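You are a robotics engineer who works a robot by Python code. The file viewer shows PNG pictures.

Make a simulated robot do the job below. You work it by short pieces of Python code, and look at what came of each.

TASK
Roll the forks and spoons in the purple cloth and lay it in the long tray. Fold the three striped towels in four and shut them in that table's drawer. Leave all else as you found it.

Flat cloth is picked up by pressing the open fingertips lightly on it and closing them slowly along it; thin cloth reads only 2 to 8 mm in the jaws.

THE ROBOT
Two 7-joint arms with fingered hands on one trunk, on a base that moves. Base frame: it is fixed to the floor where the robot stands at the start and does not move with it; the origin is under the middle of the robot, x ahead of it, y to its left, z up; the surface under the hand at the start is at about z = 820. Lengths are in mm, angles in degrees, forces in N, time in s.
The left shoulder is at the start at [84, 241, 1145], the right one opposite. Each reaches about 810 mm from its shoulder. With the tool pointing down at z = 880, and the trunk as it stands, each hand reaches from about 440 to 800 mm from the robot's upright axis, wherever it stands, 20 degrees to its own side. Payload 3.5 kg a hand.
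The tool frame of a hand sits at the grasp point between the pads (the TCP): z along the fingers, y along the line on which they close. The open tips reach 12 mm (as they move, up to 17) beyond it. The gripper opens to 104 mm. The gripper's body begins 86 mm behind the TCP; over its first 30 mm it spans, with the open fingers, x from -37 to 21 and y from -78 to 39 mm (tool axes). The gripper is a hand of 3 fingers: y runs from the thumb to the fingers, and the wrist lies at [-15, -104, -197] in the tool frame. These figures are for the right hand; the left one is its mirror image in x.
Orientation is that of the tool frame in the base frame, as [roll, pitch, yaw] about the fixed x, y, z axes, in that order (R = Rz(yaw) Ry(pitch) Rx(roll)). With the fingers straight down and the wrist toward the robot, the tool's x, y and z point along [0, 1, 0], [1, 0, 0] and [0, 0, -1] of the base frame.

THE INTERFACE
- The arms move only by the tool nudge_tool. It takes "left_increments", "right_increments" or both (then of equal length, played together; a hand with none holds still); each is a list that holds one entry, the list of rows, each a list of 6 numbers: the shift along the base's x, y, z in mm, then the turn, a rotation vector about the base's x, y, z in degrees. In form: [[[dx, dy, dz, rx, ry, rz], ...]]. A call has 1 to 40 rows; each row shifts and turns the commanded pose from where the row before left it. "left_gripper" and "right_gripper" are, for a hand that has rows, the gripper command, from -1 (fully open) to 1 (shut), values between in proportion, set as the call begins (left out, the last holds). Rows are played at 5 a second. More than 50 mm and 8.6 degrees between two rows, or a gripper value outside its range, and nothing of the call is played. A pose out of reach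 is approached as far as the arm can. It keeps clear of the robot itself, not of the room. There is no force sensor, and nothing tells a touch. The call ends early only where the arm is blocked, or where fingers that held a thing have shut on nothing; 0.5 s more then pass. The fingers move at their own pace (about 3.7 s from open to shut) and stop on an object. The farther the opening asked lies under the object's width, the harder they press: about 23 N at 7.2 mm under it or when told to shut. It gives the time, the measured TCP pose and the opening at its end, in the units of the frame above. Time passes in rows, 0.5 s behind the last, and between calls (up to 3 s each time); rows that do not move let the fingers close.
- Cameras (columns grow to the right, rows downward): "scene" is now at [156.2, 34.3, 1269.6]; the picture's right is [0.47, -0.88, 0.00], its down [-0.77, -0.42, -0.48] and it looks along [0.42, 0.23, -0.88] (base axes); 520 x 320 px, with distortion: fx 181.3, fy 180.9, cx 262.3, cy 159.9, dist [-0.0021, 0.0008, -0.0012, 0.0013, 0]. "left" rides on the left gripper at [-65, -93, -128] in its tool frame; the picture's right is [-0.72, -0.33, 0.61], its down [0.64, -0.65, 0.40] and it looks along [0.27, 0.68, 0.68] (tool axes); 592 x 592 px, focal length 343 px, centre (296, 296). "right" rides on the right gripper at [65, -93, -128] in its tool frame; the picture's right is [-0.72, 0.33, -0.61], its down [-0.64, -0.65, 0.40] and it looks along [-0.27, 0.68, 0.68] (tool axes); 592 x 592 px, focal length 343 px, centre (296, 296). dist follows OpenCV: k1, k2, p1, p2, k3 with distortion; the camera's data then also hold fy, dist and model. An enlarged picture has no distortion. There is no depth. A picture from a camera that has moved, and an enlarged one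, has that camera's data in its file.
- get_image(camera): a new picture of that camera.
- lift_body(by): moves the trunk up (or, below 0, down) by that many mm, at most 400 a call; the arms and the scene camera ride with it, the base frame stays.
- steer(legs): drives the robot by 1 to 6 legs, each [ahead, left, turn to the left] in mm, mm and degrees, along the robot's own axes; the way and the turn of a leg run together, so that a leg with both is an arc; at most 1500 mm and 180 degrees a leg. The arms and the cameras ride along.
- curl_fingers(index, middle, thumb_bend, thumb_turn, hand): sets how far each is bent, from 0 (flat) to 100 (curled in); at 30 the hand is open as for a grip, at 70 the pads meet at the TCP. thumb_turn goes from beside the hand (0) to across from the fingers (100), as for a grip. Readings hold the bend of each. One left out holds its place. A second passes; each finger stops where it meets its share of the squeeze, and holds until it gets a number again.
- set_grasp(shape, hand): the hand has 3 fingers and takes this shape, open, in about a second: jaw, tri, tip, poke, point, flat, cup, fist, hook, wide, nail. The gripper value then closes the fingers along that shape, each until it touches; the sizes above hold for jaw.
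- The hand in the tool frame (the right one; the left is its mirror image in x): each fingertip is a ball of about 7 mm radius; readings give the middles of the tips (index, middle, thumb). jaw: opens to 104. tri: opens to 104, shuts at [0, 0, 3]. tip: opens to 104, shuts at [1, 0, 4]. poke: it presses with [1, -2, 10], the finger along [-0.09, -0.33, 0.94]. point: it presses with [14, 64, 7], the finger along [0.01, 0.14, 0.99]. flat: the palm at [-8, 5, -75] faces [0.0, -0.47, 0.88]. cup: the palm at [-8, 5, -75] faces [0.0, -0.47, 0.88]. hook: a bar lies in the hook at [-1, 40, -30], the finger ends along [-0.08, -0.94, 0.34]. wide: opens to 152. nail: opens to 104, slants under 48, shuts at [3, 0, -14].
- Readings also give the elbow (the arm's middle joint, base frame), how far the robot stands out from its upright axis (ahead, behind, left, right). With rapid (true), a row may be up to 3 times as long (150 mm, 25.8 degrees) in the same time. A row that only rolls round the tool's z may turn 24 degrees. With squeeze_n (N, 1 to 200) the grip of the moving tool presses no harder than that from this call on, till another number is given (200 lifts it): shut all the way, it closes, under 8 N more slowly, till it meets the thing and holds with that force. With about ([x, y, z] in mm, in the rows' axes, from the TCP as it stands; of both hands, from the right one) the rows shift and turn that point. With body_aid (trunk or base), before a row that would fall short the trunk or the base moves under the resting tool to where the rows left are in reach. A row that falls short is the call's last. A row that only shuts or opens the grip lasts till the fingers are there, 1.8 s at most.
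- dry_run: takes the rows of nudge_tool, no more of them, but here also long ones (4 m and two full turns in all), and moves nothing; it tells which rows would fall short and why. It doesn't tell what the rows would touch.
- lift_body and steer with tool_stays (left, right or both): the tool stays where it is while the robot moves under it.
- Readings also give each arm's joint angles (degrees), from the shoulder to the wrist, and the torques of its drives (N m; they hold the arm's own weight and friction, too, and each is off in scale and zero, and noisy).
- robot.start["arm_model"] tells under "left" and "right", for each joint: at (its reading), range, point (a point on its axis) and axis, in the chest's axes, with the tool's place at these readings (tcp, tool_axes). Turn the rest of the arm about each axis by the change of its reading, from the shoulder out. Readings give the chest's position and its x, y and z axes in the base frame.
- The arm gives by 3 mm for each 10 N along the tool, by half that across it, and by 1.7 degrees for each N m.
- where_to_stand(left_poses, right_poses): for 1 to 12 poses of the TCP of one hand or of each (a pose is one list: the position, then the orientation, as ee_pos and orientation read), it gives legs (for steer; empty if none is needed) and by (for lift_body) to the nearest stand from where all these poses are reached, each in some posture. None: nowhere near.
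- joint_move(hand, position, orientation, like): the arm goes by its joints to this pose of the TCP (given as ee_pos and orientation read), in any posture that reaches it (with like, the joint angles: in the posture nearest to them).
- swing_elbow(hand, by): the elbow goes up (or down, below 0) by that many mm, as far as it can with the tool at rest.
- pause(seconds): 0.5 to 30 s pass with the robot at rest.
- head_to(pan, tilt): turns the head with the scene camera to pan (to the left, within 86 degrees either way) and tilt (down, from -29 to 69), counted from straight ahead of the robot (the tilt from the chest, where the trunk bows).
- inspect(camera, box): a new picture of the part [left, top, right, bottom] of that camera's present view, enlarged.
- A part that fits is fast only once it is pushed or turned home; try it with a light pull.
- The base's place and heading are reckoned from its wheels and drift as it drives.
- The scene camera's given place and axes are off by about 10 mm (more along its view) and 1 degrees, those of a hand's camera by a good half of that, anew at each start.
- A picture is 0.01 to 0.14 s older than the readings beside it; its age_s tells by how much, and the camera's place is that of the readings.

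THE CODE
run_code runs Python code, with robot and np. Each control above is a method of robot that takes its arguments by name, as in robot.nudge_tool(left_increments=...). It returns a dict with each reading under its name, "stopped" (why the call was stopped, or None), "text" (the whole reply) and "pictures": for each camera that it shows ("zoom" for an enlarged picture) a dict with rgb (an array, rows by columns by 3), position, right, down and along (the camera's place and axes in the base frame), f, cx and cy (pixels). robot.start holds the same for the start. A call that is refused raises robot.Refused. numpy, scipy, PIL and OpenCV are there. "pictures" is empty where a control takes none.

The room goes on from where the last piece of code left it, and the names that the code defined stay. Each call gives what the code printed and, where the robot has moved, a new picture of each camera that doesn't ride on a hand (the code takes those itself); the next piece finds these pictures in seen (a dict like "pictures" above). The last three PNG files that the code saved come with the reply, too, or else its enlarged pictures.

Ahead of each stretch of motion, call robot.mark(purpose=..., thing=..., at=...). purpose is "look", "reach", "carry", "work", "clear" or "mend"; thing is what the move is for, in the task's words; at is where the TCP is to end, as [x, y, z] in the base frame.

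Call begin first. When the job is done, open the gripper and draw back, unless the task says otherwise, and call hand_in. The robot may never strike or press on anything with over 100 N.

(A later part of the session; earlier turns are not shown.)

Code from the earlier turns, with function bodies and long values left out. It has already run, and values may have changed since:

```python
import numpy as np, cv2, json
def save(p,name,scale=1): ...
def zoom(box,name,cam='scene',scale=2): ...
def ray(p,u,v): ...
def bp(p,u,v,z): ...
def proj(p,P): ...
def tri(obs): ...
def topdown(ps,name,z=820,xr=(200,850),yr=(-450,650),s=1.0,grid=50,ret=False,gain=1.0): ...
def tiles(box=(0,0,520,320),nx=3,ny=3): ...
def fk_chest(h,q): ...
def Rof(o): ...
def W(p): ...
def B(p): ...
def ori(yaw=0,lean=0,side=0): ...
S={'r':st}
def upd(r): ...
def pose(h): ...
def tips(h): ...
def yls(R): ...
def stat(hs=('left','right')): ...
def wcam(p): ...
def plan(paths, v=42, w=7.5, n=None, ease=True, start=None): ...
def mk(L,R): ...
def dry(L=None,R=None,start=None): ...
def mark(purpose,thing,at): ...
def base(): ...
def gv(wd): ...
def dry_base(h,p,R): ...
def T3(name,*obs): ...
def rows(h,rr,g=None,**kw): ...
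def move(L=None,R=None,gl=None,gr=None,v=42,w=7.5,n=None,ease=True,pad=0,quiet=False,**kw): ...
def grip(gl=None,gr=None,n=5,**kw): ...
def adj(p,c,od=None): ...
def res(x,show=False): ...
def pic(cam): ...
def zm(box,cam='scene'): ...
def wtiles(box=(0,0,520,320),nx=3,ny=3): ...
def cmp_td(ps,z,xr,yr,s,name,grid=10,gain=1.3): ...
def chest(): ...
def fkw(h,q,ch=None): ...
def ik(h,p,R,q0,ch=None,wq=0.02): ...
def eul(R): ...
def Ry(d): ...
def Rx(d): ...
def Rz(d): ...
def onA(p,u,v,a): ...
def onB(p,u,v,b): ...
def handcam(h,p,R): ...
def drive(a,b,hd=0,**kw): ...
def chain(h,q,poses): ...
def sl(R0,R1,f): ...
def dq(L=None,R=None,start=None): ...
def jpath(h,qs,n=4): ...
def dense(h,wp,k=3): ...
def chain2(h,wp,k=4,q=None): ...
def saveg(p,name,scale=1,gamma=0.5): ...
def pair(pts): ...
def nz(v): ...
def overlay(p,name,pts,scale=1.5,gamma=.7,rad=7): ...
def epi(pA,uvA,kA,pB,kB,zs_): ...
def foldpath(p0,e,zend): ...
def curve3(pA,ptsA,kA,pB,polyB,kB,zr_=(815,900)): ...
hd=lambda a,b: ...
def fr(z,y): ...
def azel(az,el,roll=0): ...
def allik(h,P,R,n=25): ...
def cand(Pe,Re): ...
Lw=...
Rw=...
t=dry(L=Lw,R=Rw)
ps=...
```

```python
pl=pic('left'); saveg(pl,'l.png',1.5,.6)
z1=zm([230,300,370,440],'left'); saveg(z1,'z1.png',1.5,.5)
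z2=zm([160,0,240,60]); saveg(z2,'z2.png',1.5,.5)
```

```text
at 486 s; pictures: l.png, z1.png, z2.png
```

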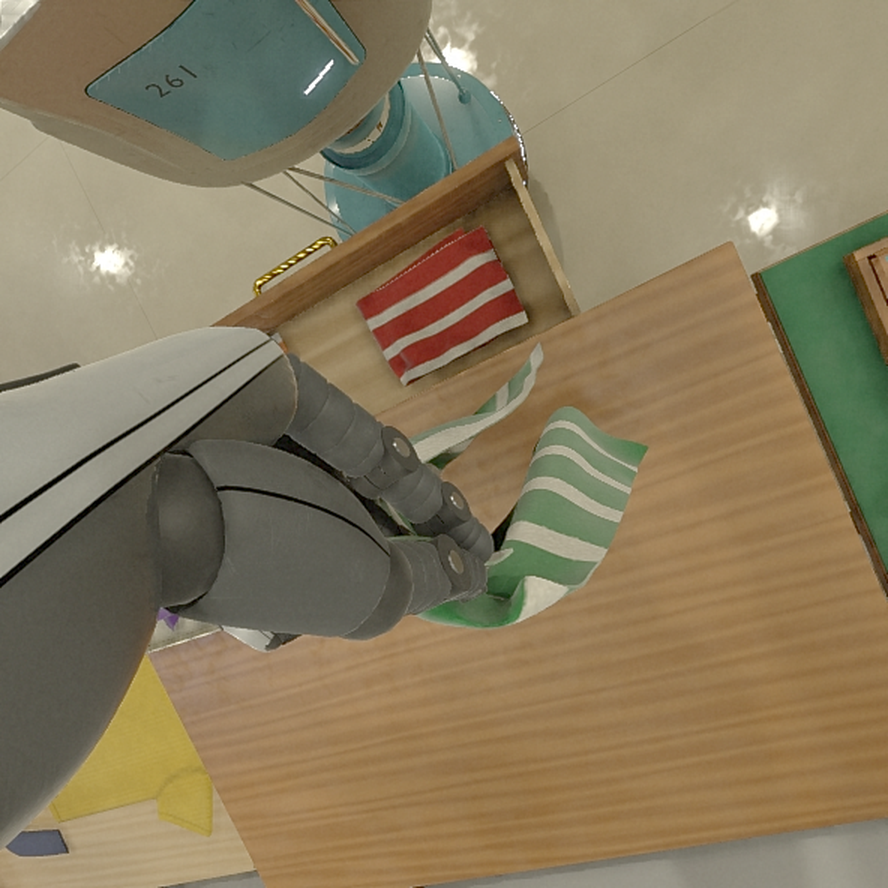

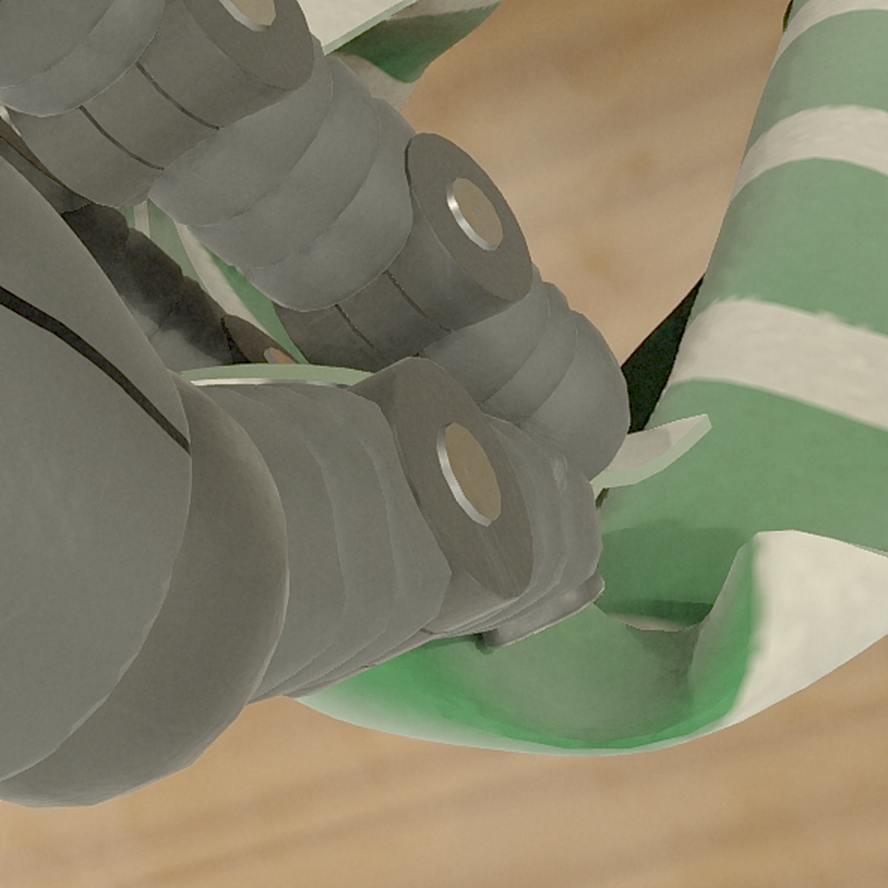

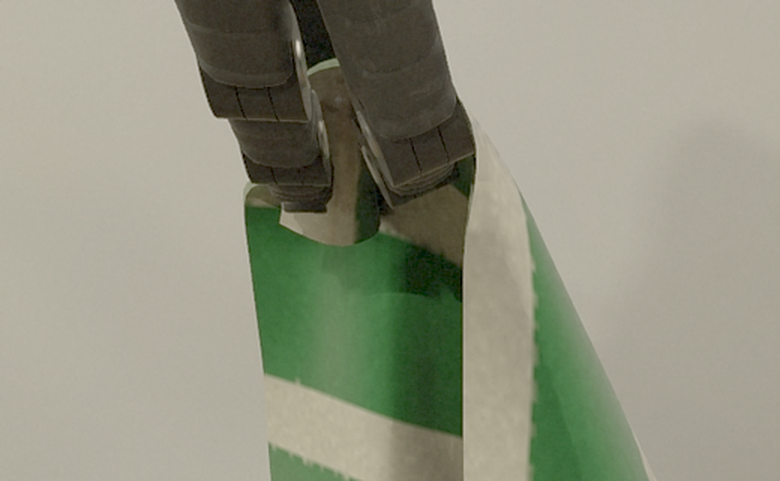

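```python
T3('C',(pl,540,346,1.5),(ps,420,378,2))
Lw=[((338,292,1300),ori(-145,-35,9)),((355,245,1320),ori(-110,-12,22)),((385,185,1328),ori(-72,12,25))]
Rw=[((365,55,1015),ori(-5,6,50)),((305,25,990),ori(-30,4,60)),((245,35,955),ori(-55,0,72))]
t=dry(L=Lw,R=Rw)
chain2('left',Lw); chain2('right',Rw)
```

```text
C [269.4 327.3 928.1] [0.8, 0.8]
left hand would fall short: row 2, 3, 4, 5, 6, 7 (row 2: joint 6 at its end (1 is at the shoulder); short by 10.0 mm and 7.0 degrees; another posture of the arm reaches the last pose; with body_aid the robot looks for a place from which the rows are in reach)
right hand would fall short: row 9, 10, 11, 12 (row 9: joint 4 at its end (1 is at the shoulder); short by 7.0 mm and 3.0 degrees; the last pose is in reach with the trunk moved by 50.0 mm; with body_aid the robot looks for a place from which the rows are in reach)
left fingertips at the last pose, as now bent (base frame): [[333.0, 259.0, 1322.0], [343.0, 274.0, 1329.0], [334.0, 268.0, 1324.0]]
right fingertips at the last pose, as now bent (base frame): [[235.0, 91.0, 960.0], [234.0, 88.0, 941.0], [234.0, 87.0, 952.0]]
[ 337.  294. 1294.] [-148.  -37.    8.] q [ 148.   -9. -145.   17.  164. -115. -130.] err 5.0 el [  81.  359. 1345.] wr [ 294.  287. 1512.]
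[ 338.  292. 1300.] [-145.  -35.    9.] q [ 148.   -9. -143.   16.  164. -115. -127.] err 9.7 el [  82.  361. 1345.] wr [ 293.  293. 1516.]
[ 342.  280. 1305.] [-135.  -30.   14.] q [ 146.   -8. -137.   11.  163. -114. -118.] err 13.8 el [  88.  360. 1338.] wr [ 294.  304. 1518.]
[ 346.  268. 1310.] [-126.  -24.   18.] q [ 145.   -7. -132.   11.  163. -111. -108.] err 15.8 el [  89.  366. 1338.] wr [ 297.  315. 1519.]
[ 351.  257. 1315.] [-118.  -18.   20.] q [ 145.   -6. -128.   11.  163. -107.  -99.] err 15.6 el [  90.  370. 1338.] wr [ 299.  324. 1518.]
[ 355.  245. 1320.] [-110.  -12.   22.] q [ 144.   -5. -124.   11.  163. -102.  -91.] err 13.3 el [  91.  374. 1337.] wr [ 302.  330. 1517.]
[ 362.  230. 1322.] [-100.   -6.   24.] q [ 144.   -5. -123.   11.  163.  -97.  -81.] err 5.7 el [  92.  372. 1336.] wr [ 303.  327. 1514.]
[ 378.  200. 1326.] [-82.   6.  26.] q [ 141.  -11. -124.    2.  162.  -89.  -64.] err 10.2 el [  97.  342. 1320.] wr [ 301.  307. 1508.]
[ 385.  185. 1328.] [-72.  12.  25.] q [ 141.  -13. -125.    2.  161.  -83.  -54.] err 18.5 el [  95.  334. 1319.] wr [ 298.  290. 1506.]
[ 365.   55. 1015.] [-5.  6. 50.] q [ 88.  59. -79. 113.  58. -33.  88.] err 0.0 el [  48. -303. 1109.] wr [ 236.  -95. 1119.]
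[305.  25. 990.] [-30.   4.  60.] q [ 63.  66. -67. 138.  10. -55. 139.] err 0.0 el [  -5. -325. 1063.] wr [ 120.  -74. 1068.]
[275.  30. 972.] [-43.   3.  66.] q [ 50.  59. -66. 144. -12. -74. 151.] err 5.3 el [  -5. -303. 1012.] wr [  74.  -36. 1029.]
[260.  32. 964.] [-49.   2.  69.] q [ 41.  52. -66. 144. -25. -82. 153.] err 10.8 el [ -12. -280.  971.] wr [  53.  -10. 1005.]
[245.  35. 955.] [-55.  -0.  72.] q [ 34.  45. -67. 144. -36. -90. 153.] err 9.5 el [ -22. -253.  936.] wr [ 31.  16. 990.]
at 486 s; pictures: scene
```

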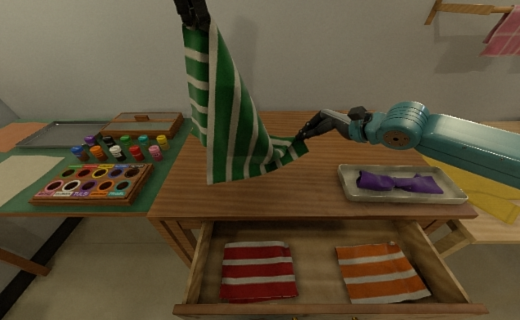

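```python
Lw=[((328,288,1282),ori(-140,-33,13)),((345,245,1292),ori(-105,-10,27)),((375,190,1298),ori(-72,12,28))]
Rw=[((368,60,1015),ori(-5,6,50)),((315,45,995),ori(-25,4,58)),((275,45,965),ori(-45,0,66))]
t=dry(L=Lw,R=Rw)
chain2('left',Lw); chain2('right',Rw)
for P in [(310,180,940),(330,150,940)]:
  for o in [(-60,0,75),(-75,0,80),(-90,0,80),(-75,0,60)]:
    q,e=ik('right',np.array(P,float),ori(*o),[50,50,-60,130,-10,-70,140]); print(P,o,np.round(q),round(e,1),np.round(fkw('right',q)[2][3]),np.round(fkw('right',q)[2][5]))
```

```text
every row is in reach
left fingertips at the last pose, as now bent (base frame): [[322.0, 262.0, 1292.0], [332.0, 277.0, 1300.0], [324.0, 270.0, 1295.0]]
right fingertips at the last pose, as now bent (base frame): [[262.0, 109.0, 969.0], [261.0, 104.0, 951.0], [261.0, 104.0, 961.0]]
[ 328.  288. 1282.] [-140.  -33.   13.] q [ 141.    2.  -93.   31.  123. -114. -109.] err 0.0 el [  94.  405. 1340.] wr [ 294.  299. 1503.]
[ 345.  245. 1292.] [-105.  -10.   27.] q [139.  12. -89.  46. 129. -89. -72.] err 0.0 el [  97.  461. 1332.] wr [ 290.  333. 1490.]
[ 375.  190. 1298.] [-72.  12.  28.] q [143.  18. -97.  67. 118. -55. -25.] err 0.0 el [  83.  487. 1341.] wr [ 256.  299. 1454.]
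[ 368.   60. 1015.] [-5.  6. 50.] q [ 88.  58. -79. 113.  57. -33.  89.] err 0.0 el [  53. -299. 1108.] wr [ 239.  -90. 1119.]
[315.  45. 995.] [-25.   4.  58.] q [ 67.  63. -68. 134.  17. -53. 131.] err 0.0 el [  13. -316. 1065.] wr [ 141.  -67. 1079.]
[275.  45. 965.] [-45.   0.  66.] q [ 51.  53. -69. 144. -12. -82. 152.] err 1.5 el [  13. -285.  998.] wr [  71.  -13. 1030.]
(310, 180, 940) (-60, 0, 75) [ 45.  12. -72. 115. -41. -97. 151.] 0.0 [ 47. -92. 899.] [ 89. 173. 976.]
(310, 180, 940) (-75, 0, 80) [  45.    2.  -75.  102.  -51. -108.  159.] 0.0 [ 50. -40. 900.] [ 93. 230. 959.]
(310, 180, 940) (-90, 0, 80) [  43.  -10.  -69.   87.  -61. -115.  159.] 0.0 [ 36.  22. 903.] [113. 284. 959.]
(310, 180, 940) (-75, 0, 60) [  45.   -4.  -64.  105.  -41. -115.  137.] 0.0 [ 52. -11. 906.] [ 111.  235. 1025.]
(330, 150, 940) (-60, 0, 75) [ 45.  17. -69. 116. -37. -93. 152.] 0.0 [  48. -120.  905.] [109. 143. 976.]
(330, 150, 940) (-75, 0, 80) [  46.    7.  -72.  105.  -49. -105.  159.] 0.0 [ 53. -67. 902.] [113. 200. 959.]
(330, 150, 940) (-90, 0, 80) [  46.   -4.  -69.   90.  -55. -115.  160.] 0.0 [ 53.  -9. 907.] [133. 254. 959.]
(330, 150, 940) (-75, 0, 60) [  50.    3.  -65.  107.  -33. -115.  141.] 0.0 [ 72. -47. 918.] [ 131.  205. 1025.]
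at 486 s; pictures: scene
```

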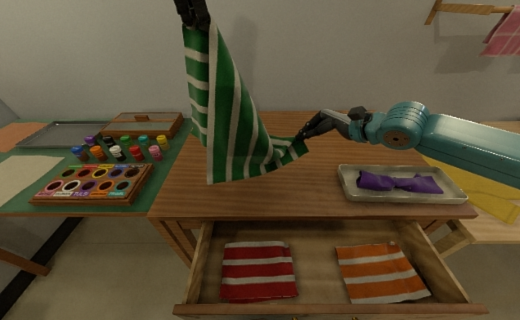

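```python
Lw=[((328,288,1282),ori(-140,-33,13)),((345,250,1292),ori(-105,-10,26)),((372,215,1298),ori(-75,8,26)),((385,200,1298),ori(-52,18,22))]
Rw=[((374,68,1016),ori(-3,6,49)),((335,45,1005),ori(-18,4,55)),((300,38,985),ori(-30,2,60)),((283,38,972),ori(-38,0,63))]
t=dry(L=Lw,R=Rw)
if 'fall short' not in t:
    mark('clear','green striped towel, let its lower corner go',Rw[-1][0])
    move(L=Lw,R=Rw,gr=gv(38),v=20,w=5.5,pad=3)
    print(S['r']['left_fingertips'],S['r']['right_fingertips'])
    ps=pic('scene'); saveg(ps,'s.png',2,.8); pl=pic('left'); saveg(pl,'l.png',1.5,.6); pr=pic('right'); saveg(pr,'r.png',1.5,.6)
```

```text
every row is in reach
left fingertips at the last pose, as now bent (base frame): [[332.0, 273.0, 1293.0], [336.0, 292.0, 1299.0], [330.0, 282.0, 1295.0]]
right fingertips at the last pose, as now bent (base frame): [[271.0, 104.0, 976.0], [270.0, 98.0, 958.0], [270.0, 99.0, 968.0]]
t 490.8 stopped None
left [ 384.7  199.8 1297.7] [-52.1  18.1  21.8] w 0.0 q [147.7, 17.9, -104.3, 72.8, 107.8, -50.7, 3.8] elbow [  68.  489. 1355.] tau [10.7, 1.74, 6.94, -3.5, -0.29, 0.56, 0.02]
right [282.8  38.1 971.7] [-38.2  -0.   63.1] w 39.1 q [57.4, 60.6, -68.8, 143.3, -1.0, -70.6, 148.9] elbow [   6. -308. 1033.] tau [7.18, 4.14, 5.39, 2.44, -0.79, 0.13, -0.05]
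[[-7.9, 4.4, 4.1], [11.5, -4.1, 3.0], [-0.4, -1.3, 2.6]] [[5.5, 26.5, 4.2], [-10.7, 26.2, 3.5], [-0.1, -28.3, 2.6]]
at 492 s; pictures: scene, s.png, l.png, r.png
```

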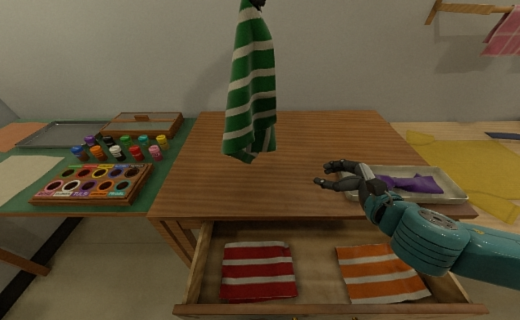

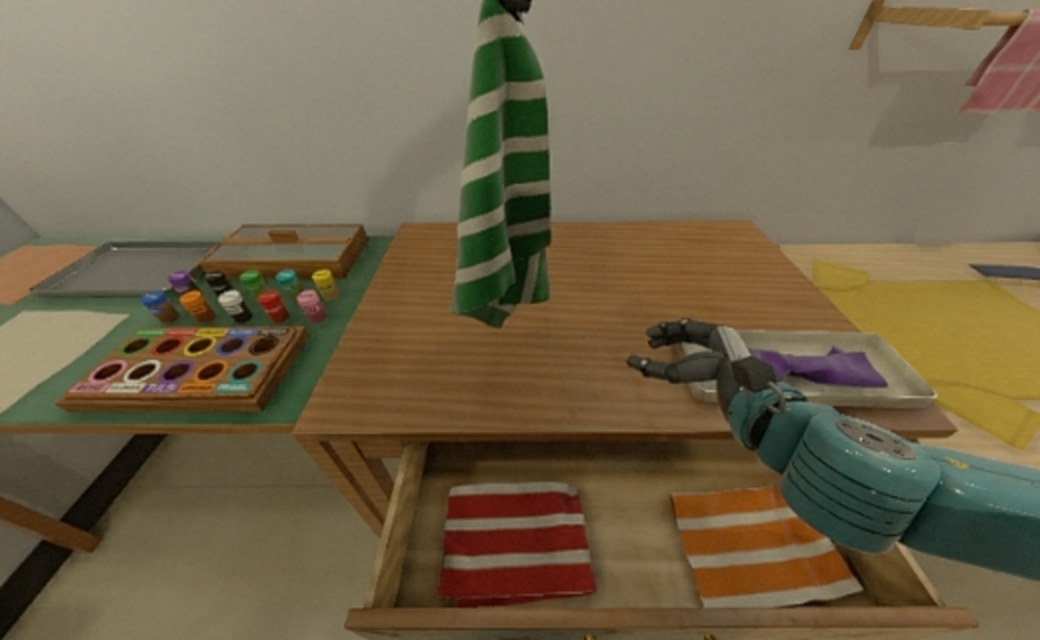

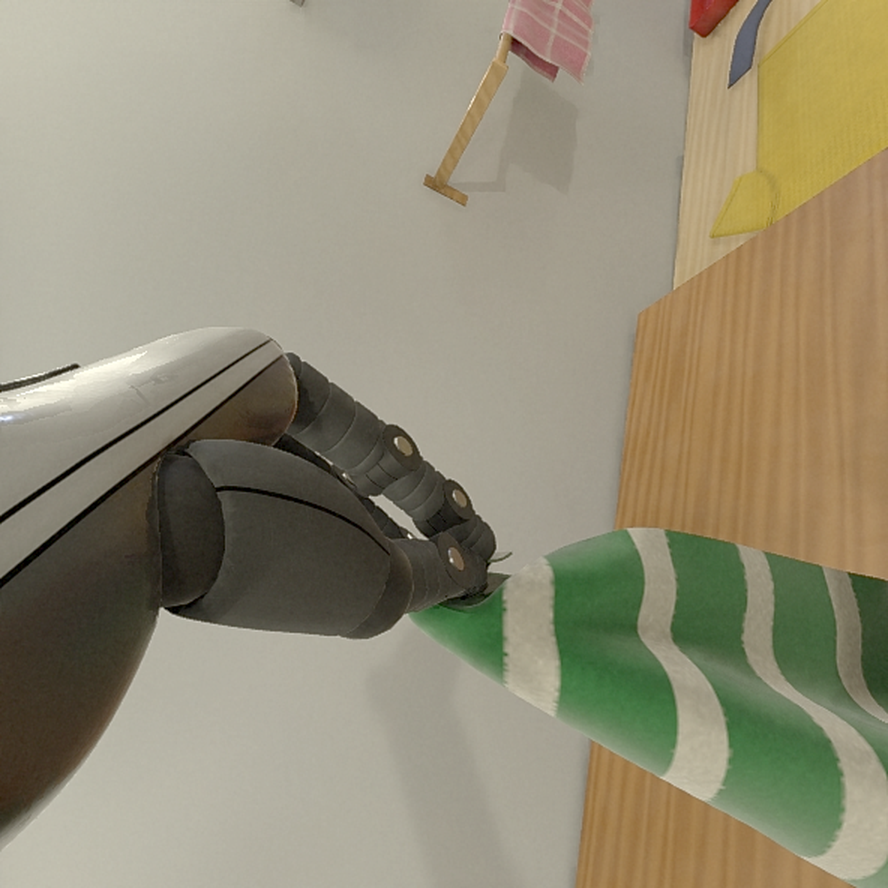

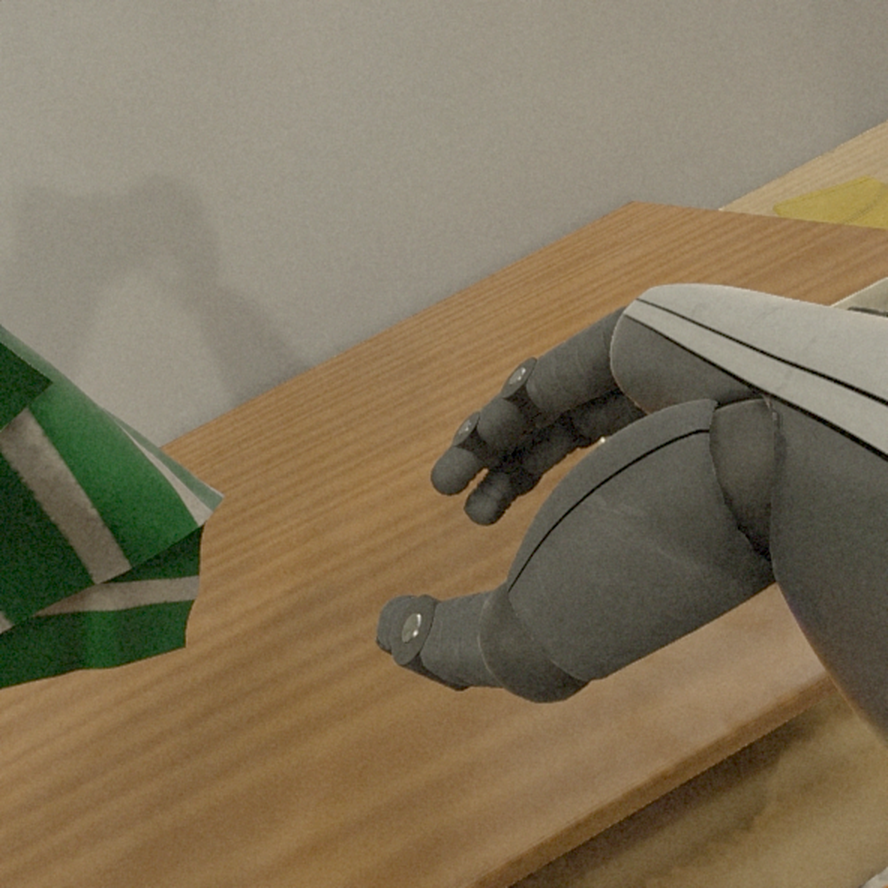

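```python
zs=zm([205,95,305,175]); saveg(zs,'z1.png',1.8,.6)
pr=pic('right'); saveg(pr,'r.png',1.5,.6)
zr=zm([0,230,240,470],'right'); saveg(zr,'z2.png',1.5,.5)
```

```text
at 497 s; pictures: z1.png, r.png, z2.png
```

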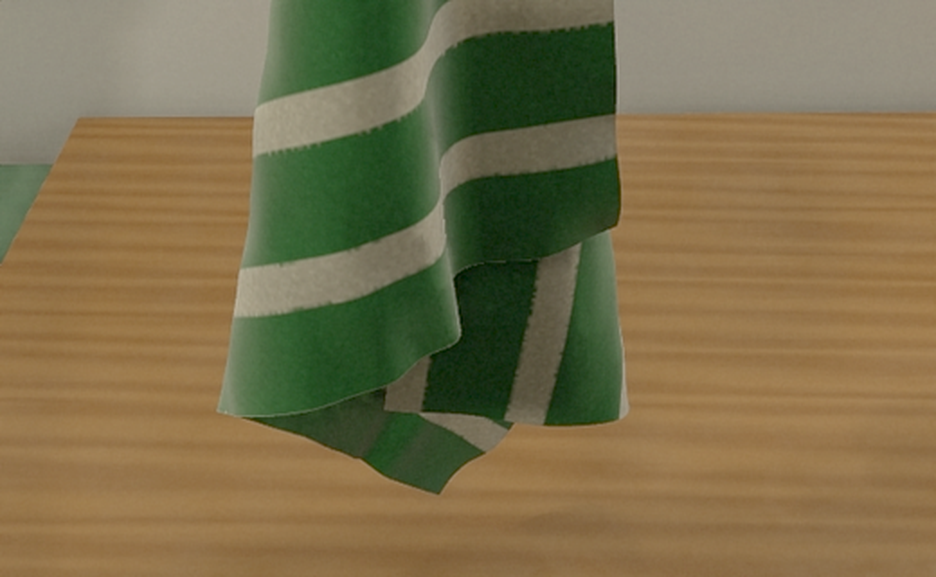

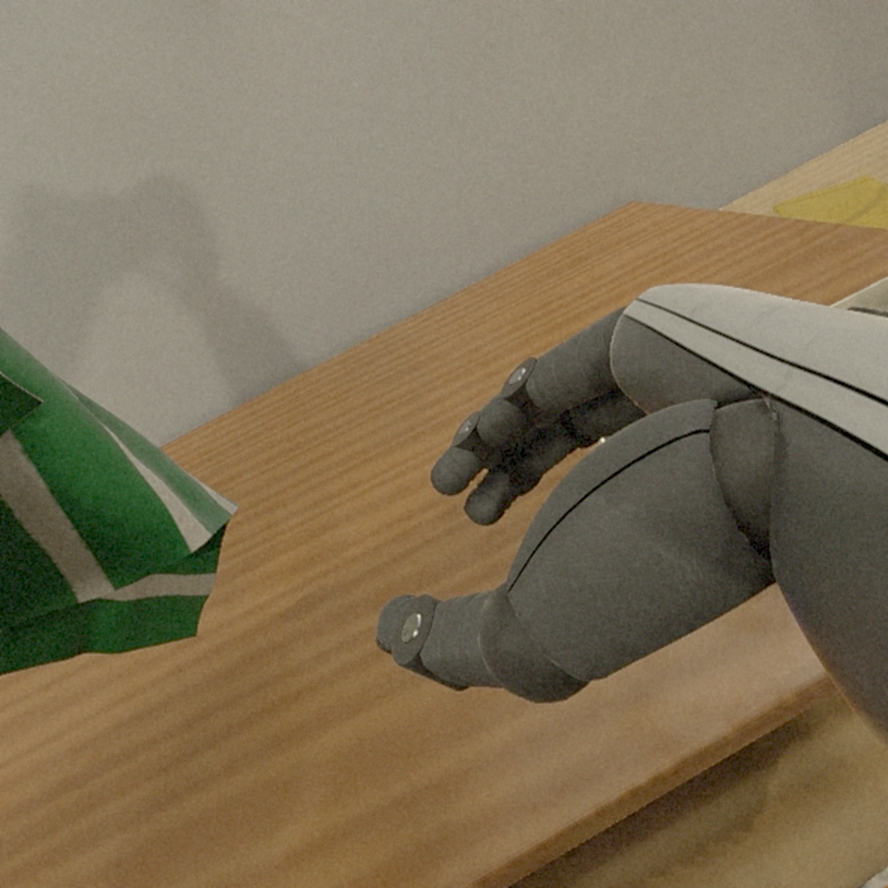

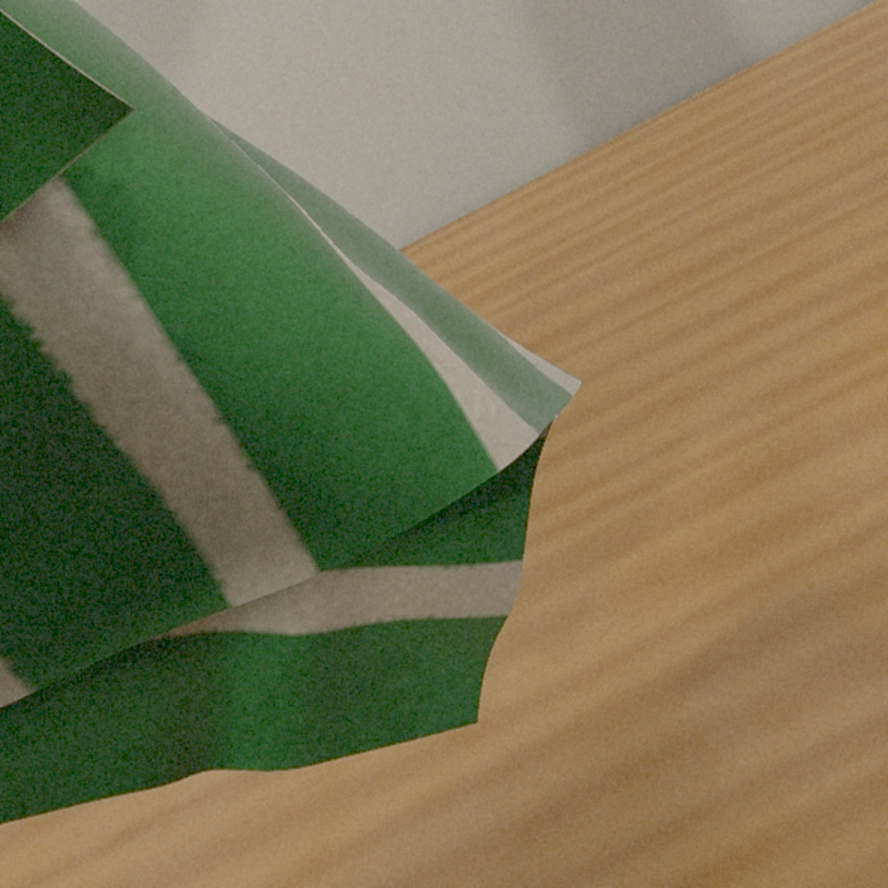

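```python
zs=zm([205,95,305,175]); zr=zm([0,230,240,470],'right')
saveg(zs,'z1.png',1.8,.6); saveg(zr,'z2.png',1.5,.5)
zt=zm([205,0,305,80]); saveg(zt,'z3.png',1.8,.6)
```

```text
at 497 s; pictures: z1.png, z2.png, z3.png
```

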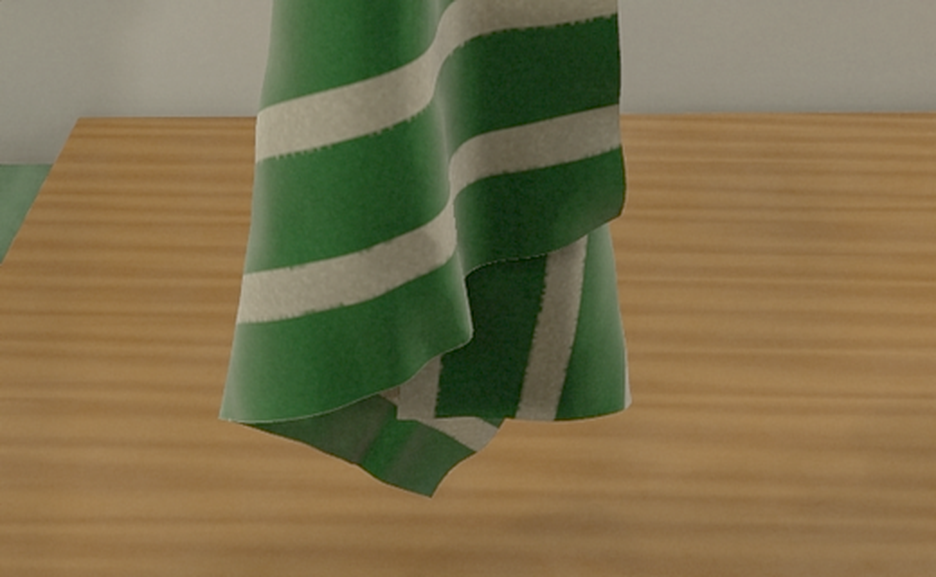

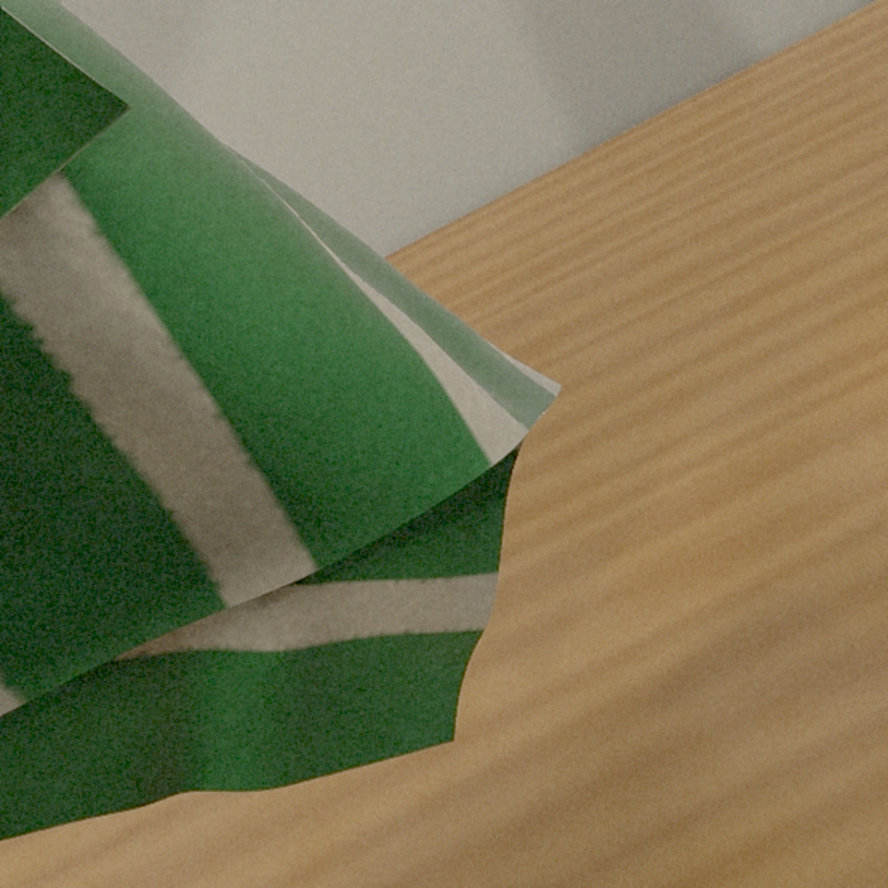

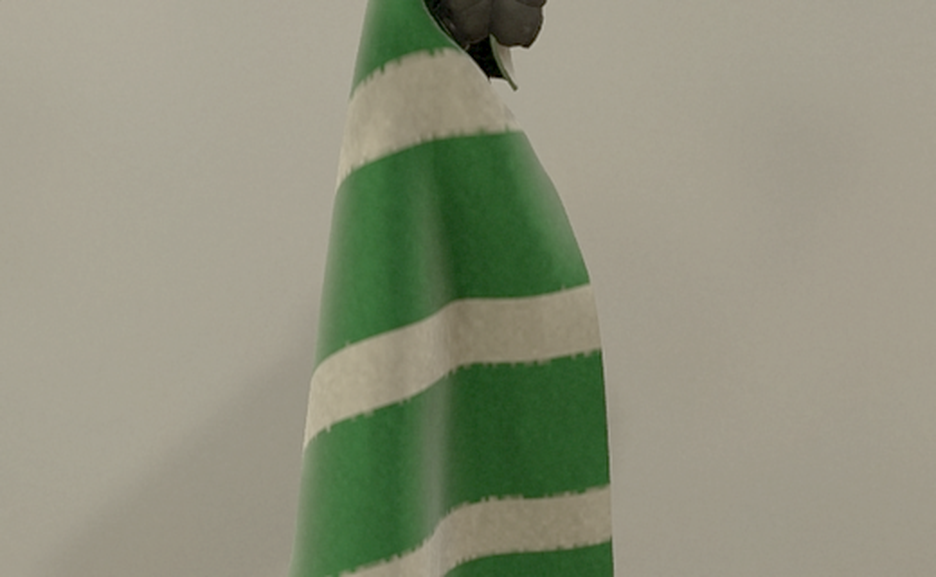

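```python
s1=T3('stripe1 right',(zs,435,417,1.8),(zr,22,702,1.5))
s2a=T3('stripe2 left',(zs,516,418,1.8),(zr,226,607,1.5))
s2b=T3('stripe2 right',(zs,553,421,1.8),(zr,317,569,1.5))
s3=T3('stripe3 left',(zs,624,408,1.8),(zr,493,465,1.5))
Bc=T3('B',(zs,432,497,1.8),(zr,454,741,1.5))
Ac=T3("A'",(zs,624,205,1.8),(zr,129,106,1.5))
for z in (925,935,945): print('C',z,np.round(bp(zs,397/1.8,418/1.8,z)))
# front flap lower edge: assume lengths
for (u,v) in [(622,213),(540,254),(470,272),(471,338),(400,386),(320,412),(220,416)]:
    print((u,v),[np.round(onA(zs,u/1.8,v/1.8,a)) for a in (300,330,360)])
```

```text
stripe1 right [363.8 224.3 972.4] [0.2, 0.2]
stripe2 left [370.9 192.7 966.1] [0.1, 0.1]
stripe2 right [373.6 177.9 962.5] [0.1, 0.1]
stripe3 left [389.8 148.4 955.7] [0.1, 0.1]
B [440.1 236.1 856.8] [0.2, 0.2]
A' [ 397.1  153.1 1045.8] [1.6, 1.6]
C 925 [420. 247. 925.]
C 935 [408. 245. 935.]
C 945 [396. 244. 945.]
(622, 213) [array([ 300.,  160., 1103.]), array([ 330.,  158., 1084.]), array([ 360.,  156., 1066.])]
(540, 254) [array([ 300.,  184., 1089.]), array([ 330.,  184., 1069.]), array([ 360.,  183., 1050.])]
(470, 272) [array([ 300.,  205., 1082.]), array([ 330.,  206., 1062.]), array([ 360.,  208., 1042.])]
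(471, 338) [array([ 300.,  205., 1058.]), array([ 330.,  207., 1036.]), array([ 360.,  209., 1014.])]
(400, 386) [array([ 300.,  228., 1039.]), array([ 330.,  232., 1015.]), array([360., 236., 991.])]
(320, 412) [array([ 300.,  255., 1028.]), array([ 330.,  262., 1003.]), array([360., 268., 978.])]
(220, 416) [array([ 300.,  288., 1026.]), array([ 330.,  298., 1001.]), array([360., 307., 976.])]
at 497 s; pictures: none, as the robot has not moved
```

```python
zs=zm([245,100,295,150]); zr=zm([0,190,110,300],'right')
saveg(zs,'z1.png',1.6,.5); saveg(zr,'z2.png',1.4,.5)
pl=pic('left'); saveg(pl,'l.png',1.4,.6)
print(zs['rgb'].shape,np.round(zr['position']),np.round(zs['position']),np.round(pl['position']))
```

```text
(321, 520, 3) [ 164.   31. 1083.] [ -28.  185. 1301.] [ 233.  224. 1360.]
at 497 s; pictures: z1.png, z2.png, l.png
```

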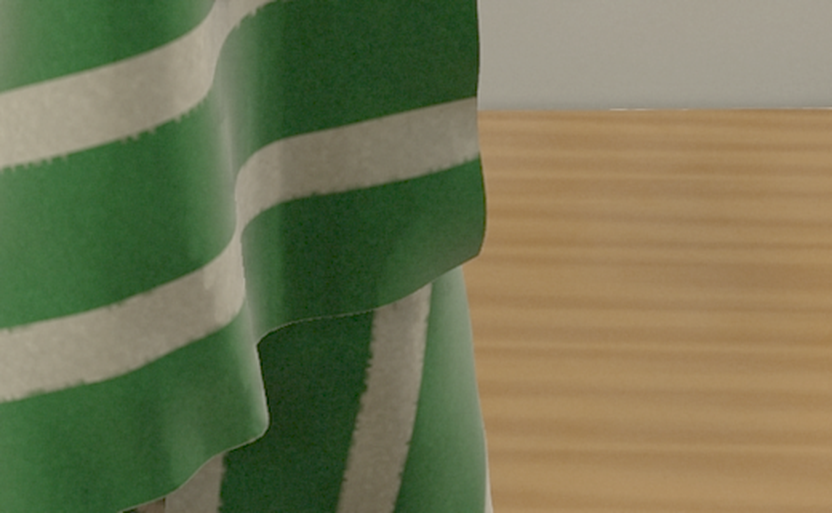

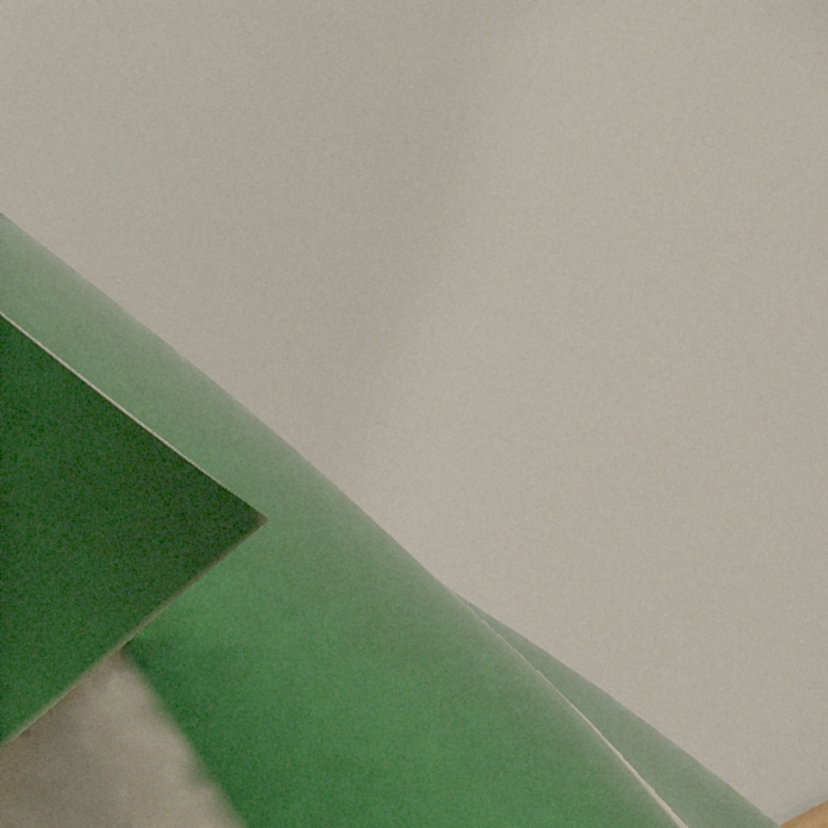

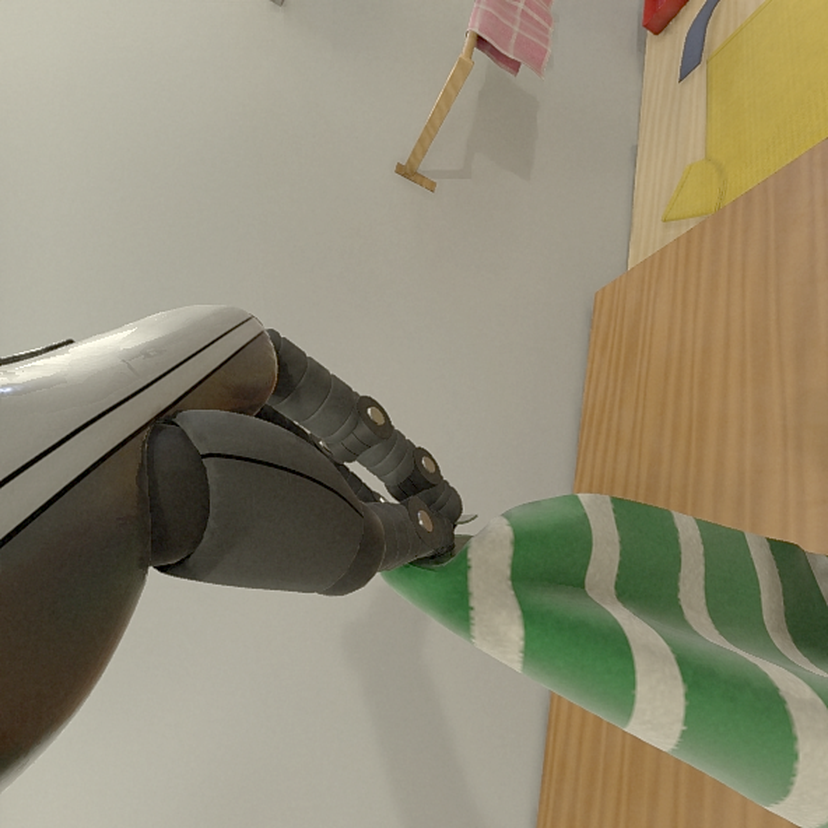

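```python
Ac=T3("A'",(zs,480,254,1.6),(zr,266,519,1.4))
print('hem'); hem=curve3(zr,[(200,579),(125,644),(60,697),(2,744)],1.4,zs,[(480,254),(462,264),(430,283),(400,299),(372,310),(330,317),(290,323),(262,338)],1.6,(980,1080))
print('edge'); edg=curve3(zr,[(200,469),(100,392),(2,316)],1.4,zs,[(480,254),(485,235),(485,200),(479,150),(478,100),(479,50),(477,0)],1.6,(1020,1120))
print('inner stripe'); 
ins=curve3(zr,[(128,650),(180,727),(245,826)],1.4,zs,[(433,200),(431,285),(424,360),(412,435),(397,510)],1.6,(960,1100))
```

```text
A' [ 395.2  153.3 1044.5] [0.1, 0.1]
hem
[ 391.4  158.5 1043.5] 0.3
[ 387.   164.  1042.5] 0.3
[ 384.   168.9 1041.8] 1.5
[ 380.6  172.7 1041.2] 0.8
edge
[ 392.7  152.9 1050.5] 0.7
[ 391.   153.3 1058.8] 1.7
[ 388.2  153.1 1066.5] 2.3
inner stripe
[ 389.7  165.9 1041.5] 1.3
[ 388.4  166.7 1034.8] 1.4
[ 385.2  167.1 1026.2] 0.8
at 497 s; pictures: none, as the robot has not moved
```

```python
qr=np.array(S['r']['right_joint angles'])
for P in [(385,150,1160),(400,100,1160)]:
  for hdg in (0,20,40,60,80):
    s=''
    for el in (15,30,45,60):
        q,e=ik('right',np.array(P,float),ori(hdg-90,0,90+el),[60,30,-60,110,-20,-70,150])
        s+=f' el{el} {np.round(q).astype(int)} e{e:.0f} |'
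    print(P,hdg,s)
ql=np.array(S['r']['left_joint angles'])
for P in [(400,170,1480),(400,120,1480)]:
  for o in [(-50,60,10),(-20,65,0),(0,65,0),(20,65,0),(0,55,-30),(20,45,-45)]:
    q,e=ik('left',np.array(P,float),ori(*o),ql); R=ori(*o); print(P,o,np.round(q),round(e,1),'x',np.round(R[:,0],2),'y',np.round(R[:,1],2))
```

```text
(385, 150, 1160) 0  el15 [  71   -5  -67   88  -56 -112  160] e0 | el30 [  62   -8  -61   80  -76 -100  172] e0 | el45 [ 55  -9 -54  82 -90 -90 172] e35 | el60 [ 59  -5 -60  82 -90 -94 172] e73 |
(385, 150, 1160) 20  el15 [ 65   6 -63 107 -48 -95 159] e0 | el30 [ 53   0 -54  98 -71 -78 172] e0 | el45 [ 38 -13 -36  99 -90 -55 172] e36 | el60 [ 37 -13 -35 101 -90 -52 172] e78 |
(385, 150, 1160) 40  el15 [ 61  19 -57 117 -34 -74 161] e0 | el30 [ 46   8 -46 109 -59 -54 172] e0 | el45 [ 27 -23 -17 105 -83 -15 172] e21 | el60 [ 27 -23 -15 106 -75 -10 172] e59 |
(385, 150, 1160) 60  el15 [ 60  30 -51 118 -18 -47 163] e0 | el30 [ 44  16 -39 111 -40 -32 172] e0 | el45 [ 30 -16 -14 101 -29   1 139] e0 | el60 [ 31 -23 -11  89  -2  21 115] e0 |
(385, 150, 1160) 80  el15 [ 66  39 -54 109  -1 -17 164] e0 | el30 [ 49  24 -37 104 -13  -8 164] e0 | el45 [ 39   6 -25  98 -11   4 153] e0 | el60 [ 36  -7 -18  90  -4  18 143] e0 |
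(400, 100, 1160) 0  el15 [  69    3  -63   94  -54 -108  159] e0 | el30 [ 61   0 -58  87 -73 -96 172] e0 | el45 [ 52  -5 -46  87 -90 -83 172] e35 | el60 [ 55  -1 -52  88 -90 -87 172] e75 |
(400, 100, 1160) 20  el15 [ 63  14 -59 111 -44 -90 160] e0 | el30 [ 50   6 -49 103 -68 -73 172] e0 | el45 [ 34 -15 -25 103 -90 -42 172] e33 | el60 [ 31 -20 -19 106 -90 -31 172] e74 |
(400, 100, 1160) 40  el15 [ 59  27 -53 119 -29 -68 163] e0 | el30 [ 44  13 -39 111 -54 -49 172] e0 | el45 [ 28 -23  -8 105 -80  -6 172] e14 | el60 [ 29 -23  -6 105 -71  -1 172] e51 |
(400, 100, 1160) 60  el15 [ 58  38 -48 117 -14 -40 165] e0 | el30 [ 43  22 -33 111 -35 -26 172] e0 | el45 [ 32  -7 -12 102 -26   0 145] e0 | el60 [ 33 -18  -6  90  -9  19 127] e0 |
(400, 100, 1160) 80  el15 [ 67  46 -54 105   0  -9 167] e0 | el30 [ 49  31 -35 102  -7  -2 164] e0 | el45 [ 41  14 -23  97  -7   7 156] e0 | el60 [ 38   0 -17  90  -1  18 148] e0 |
(400, 170, 1480) (-50, 60, 10) [147.  20. -98.  65. 104. -19.  16.] 0.0 x [0.66 0.75 0.09] y [ 0.32 -0.38  0.87]
(400, 170, 1480) (-20, 65, 0) [142.  17. -86.  76.  43. -47.  69.] 0.0 x [0.34 0.94 0.  ] y [ 0.4  -0.14  0.91]
(400, 170, 1480) (0, 65, 0) [ 155.    4. -104.   69.   47.  -62.   82.] 0.0 x [0. 1. 0.] y [0.42 0.   0.91]
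(400, 170, 1480) (20, 65, 0) [ 162.  -17. -124.   47.   67.  -70.   81.] 0.0 x [-0.34  0.94 -0.  ] y [0.4  0.14 0.91]
(400, 170, 1480) (0, 55, -30) [146.  17. -91.  71.  61. -41.  75.] 0.0 x [ 0.41  0.87 -0.29] y [ 0.57 -0.    0.82]
(400, 170, 1480) (20, 45, -45) [152.  13. -97.  68.  64. -49.  92.] 0.0 x [ 0.23  0.84 -0.5 ] y [0.66 0.24 0.71]
(400, 120, 1480) (-50, 60, 10) [ 148.   12. -101.   60.  101.  -18.   23.] 0.0 x [0.66 0.75 0.09] y [ 0.32 -0.38  0.87]
(400, 120, 1480) (-20, 65, 0) [144.   8. -89.  69.  43. -47.  73.] 0.0 x [0.34 0.94 0.  ] y [ 0.4  -0.14  0.91]
(400, 120, 1480) (0, 65, 0) [ 158.   -7. -110.   58.   54.  -59.   83.] 0.0 x [0. 1. 0.] y [0.42 0.   0.91]
(400, 120, 1480) (20, 65, 0) [146. -23. -91.  32.  32. -77.  68.] 7.3 x [-0.34  0.94 -0.  ] y [0.4  0.14 0.91]
(400, 120, 1480) (0, 55, -30) [147.   9. -93.  64.  61. -41.  78.] 0.0 x [ 0.41  0.87 -0.29] y [ 0.57 -0.    0.82]
(400, 120, 1480) (20, 45, -45) [ 154.    4. -101.   60.   67.  -48.   94.] 0.0 x [ 0.23  0.84 -0.5 ] y [0.66 0.24 0.71]
at 497 s; pictures: none, as the robot has not moved
```

```python
Lw=[((392,185,1370),ori(-35,38,10)),((398,170,1440),ori(-12,50,-8)),((400,160,1482),ori(10,54,-25))]
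Rw=[((280,42,995),ori(-40,0,76)),((277,52,1022),ori(-45,0,92)),((275,65,1048),ori(-50,0,108))]
t=dry(L=Lw,R=Rw)
if 'fall short' not in t:
    mark('reach','green striped towel, second white corner',Rw[-1][0])
    move(L=Lw,R=Rw,v=16,w=4.5,pad=5)
    print(S['r']['left_fingertips'])
    ps=pic('scene'); saveg(ps,'s.png',2,.8); pl=pic('left'); saveg(pl,'l.png',1.5,.6); pr=pic('right'); saveg(pr,'r.png',1.5,.6)
```

```text
every row is in reach
left fingertips at the last pose, as now bent (base frame): [[361.0, 238.0, 1485.0], [355.0, 256.0, 1475.0], [356.0, 244.0, 1478.0]]
right fingertips at the last pose, as now bent (base frame): [[276.0, 110.0, 1055.0], [279.0, 114.0, 1039.0], [233.0, 143.0, 1049.0]]
t 501.3 stopped None
left [ 400.7  159.6 1482. ] [ 10.2  54.3 -25.2] w 0.0 q [152.6, 7.8, -97.7, 65.4, 59.1, -53.7, 81.8] elbow [  52.  436. 1380.] tau [10.29, 3.77, 5.41, -3.59, -0.84, 0.2, 0.1]
right [ 274.6   65.1 1048.2] [-50.2  -0.  108.1] w 39.1 q [17.7, 30.3, -44.5, 135.0, -61.7, -56.4, 170.4] elbow [ -74. -194.  878.] tau [5.03, 2.85, 3.18, 5.19, -0.7, 0.14, -0.06]
[[-8.5, 5.2, 4.5], [11.5, -4.1, 3.0], [-1.5, -1.4, 4.3]]
at 501 s; pictures: scene, s.png, l.png, r.png
```

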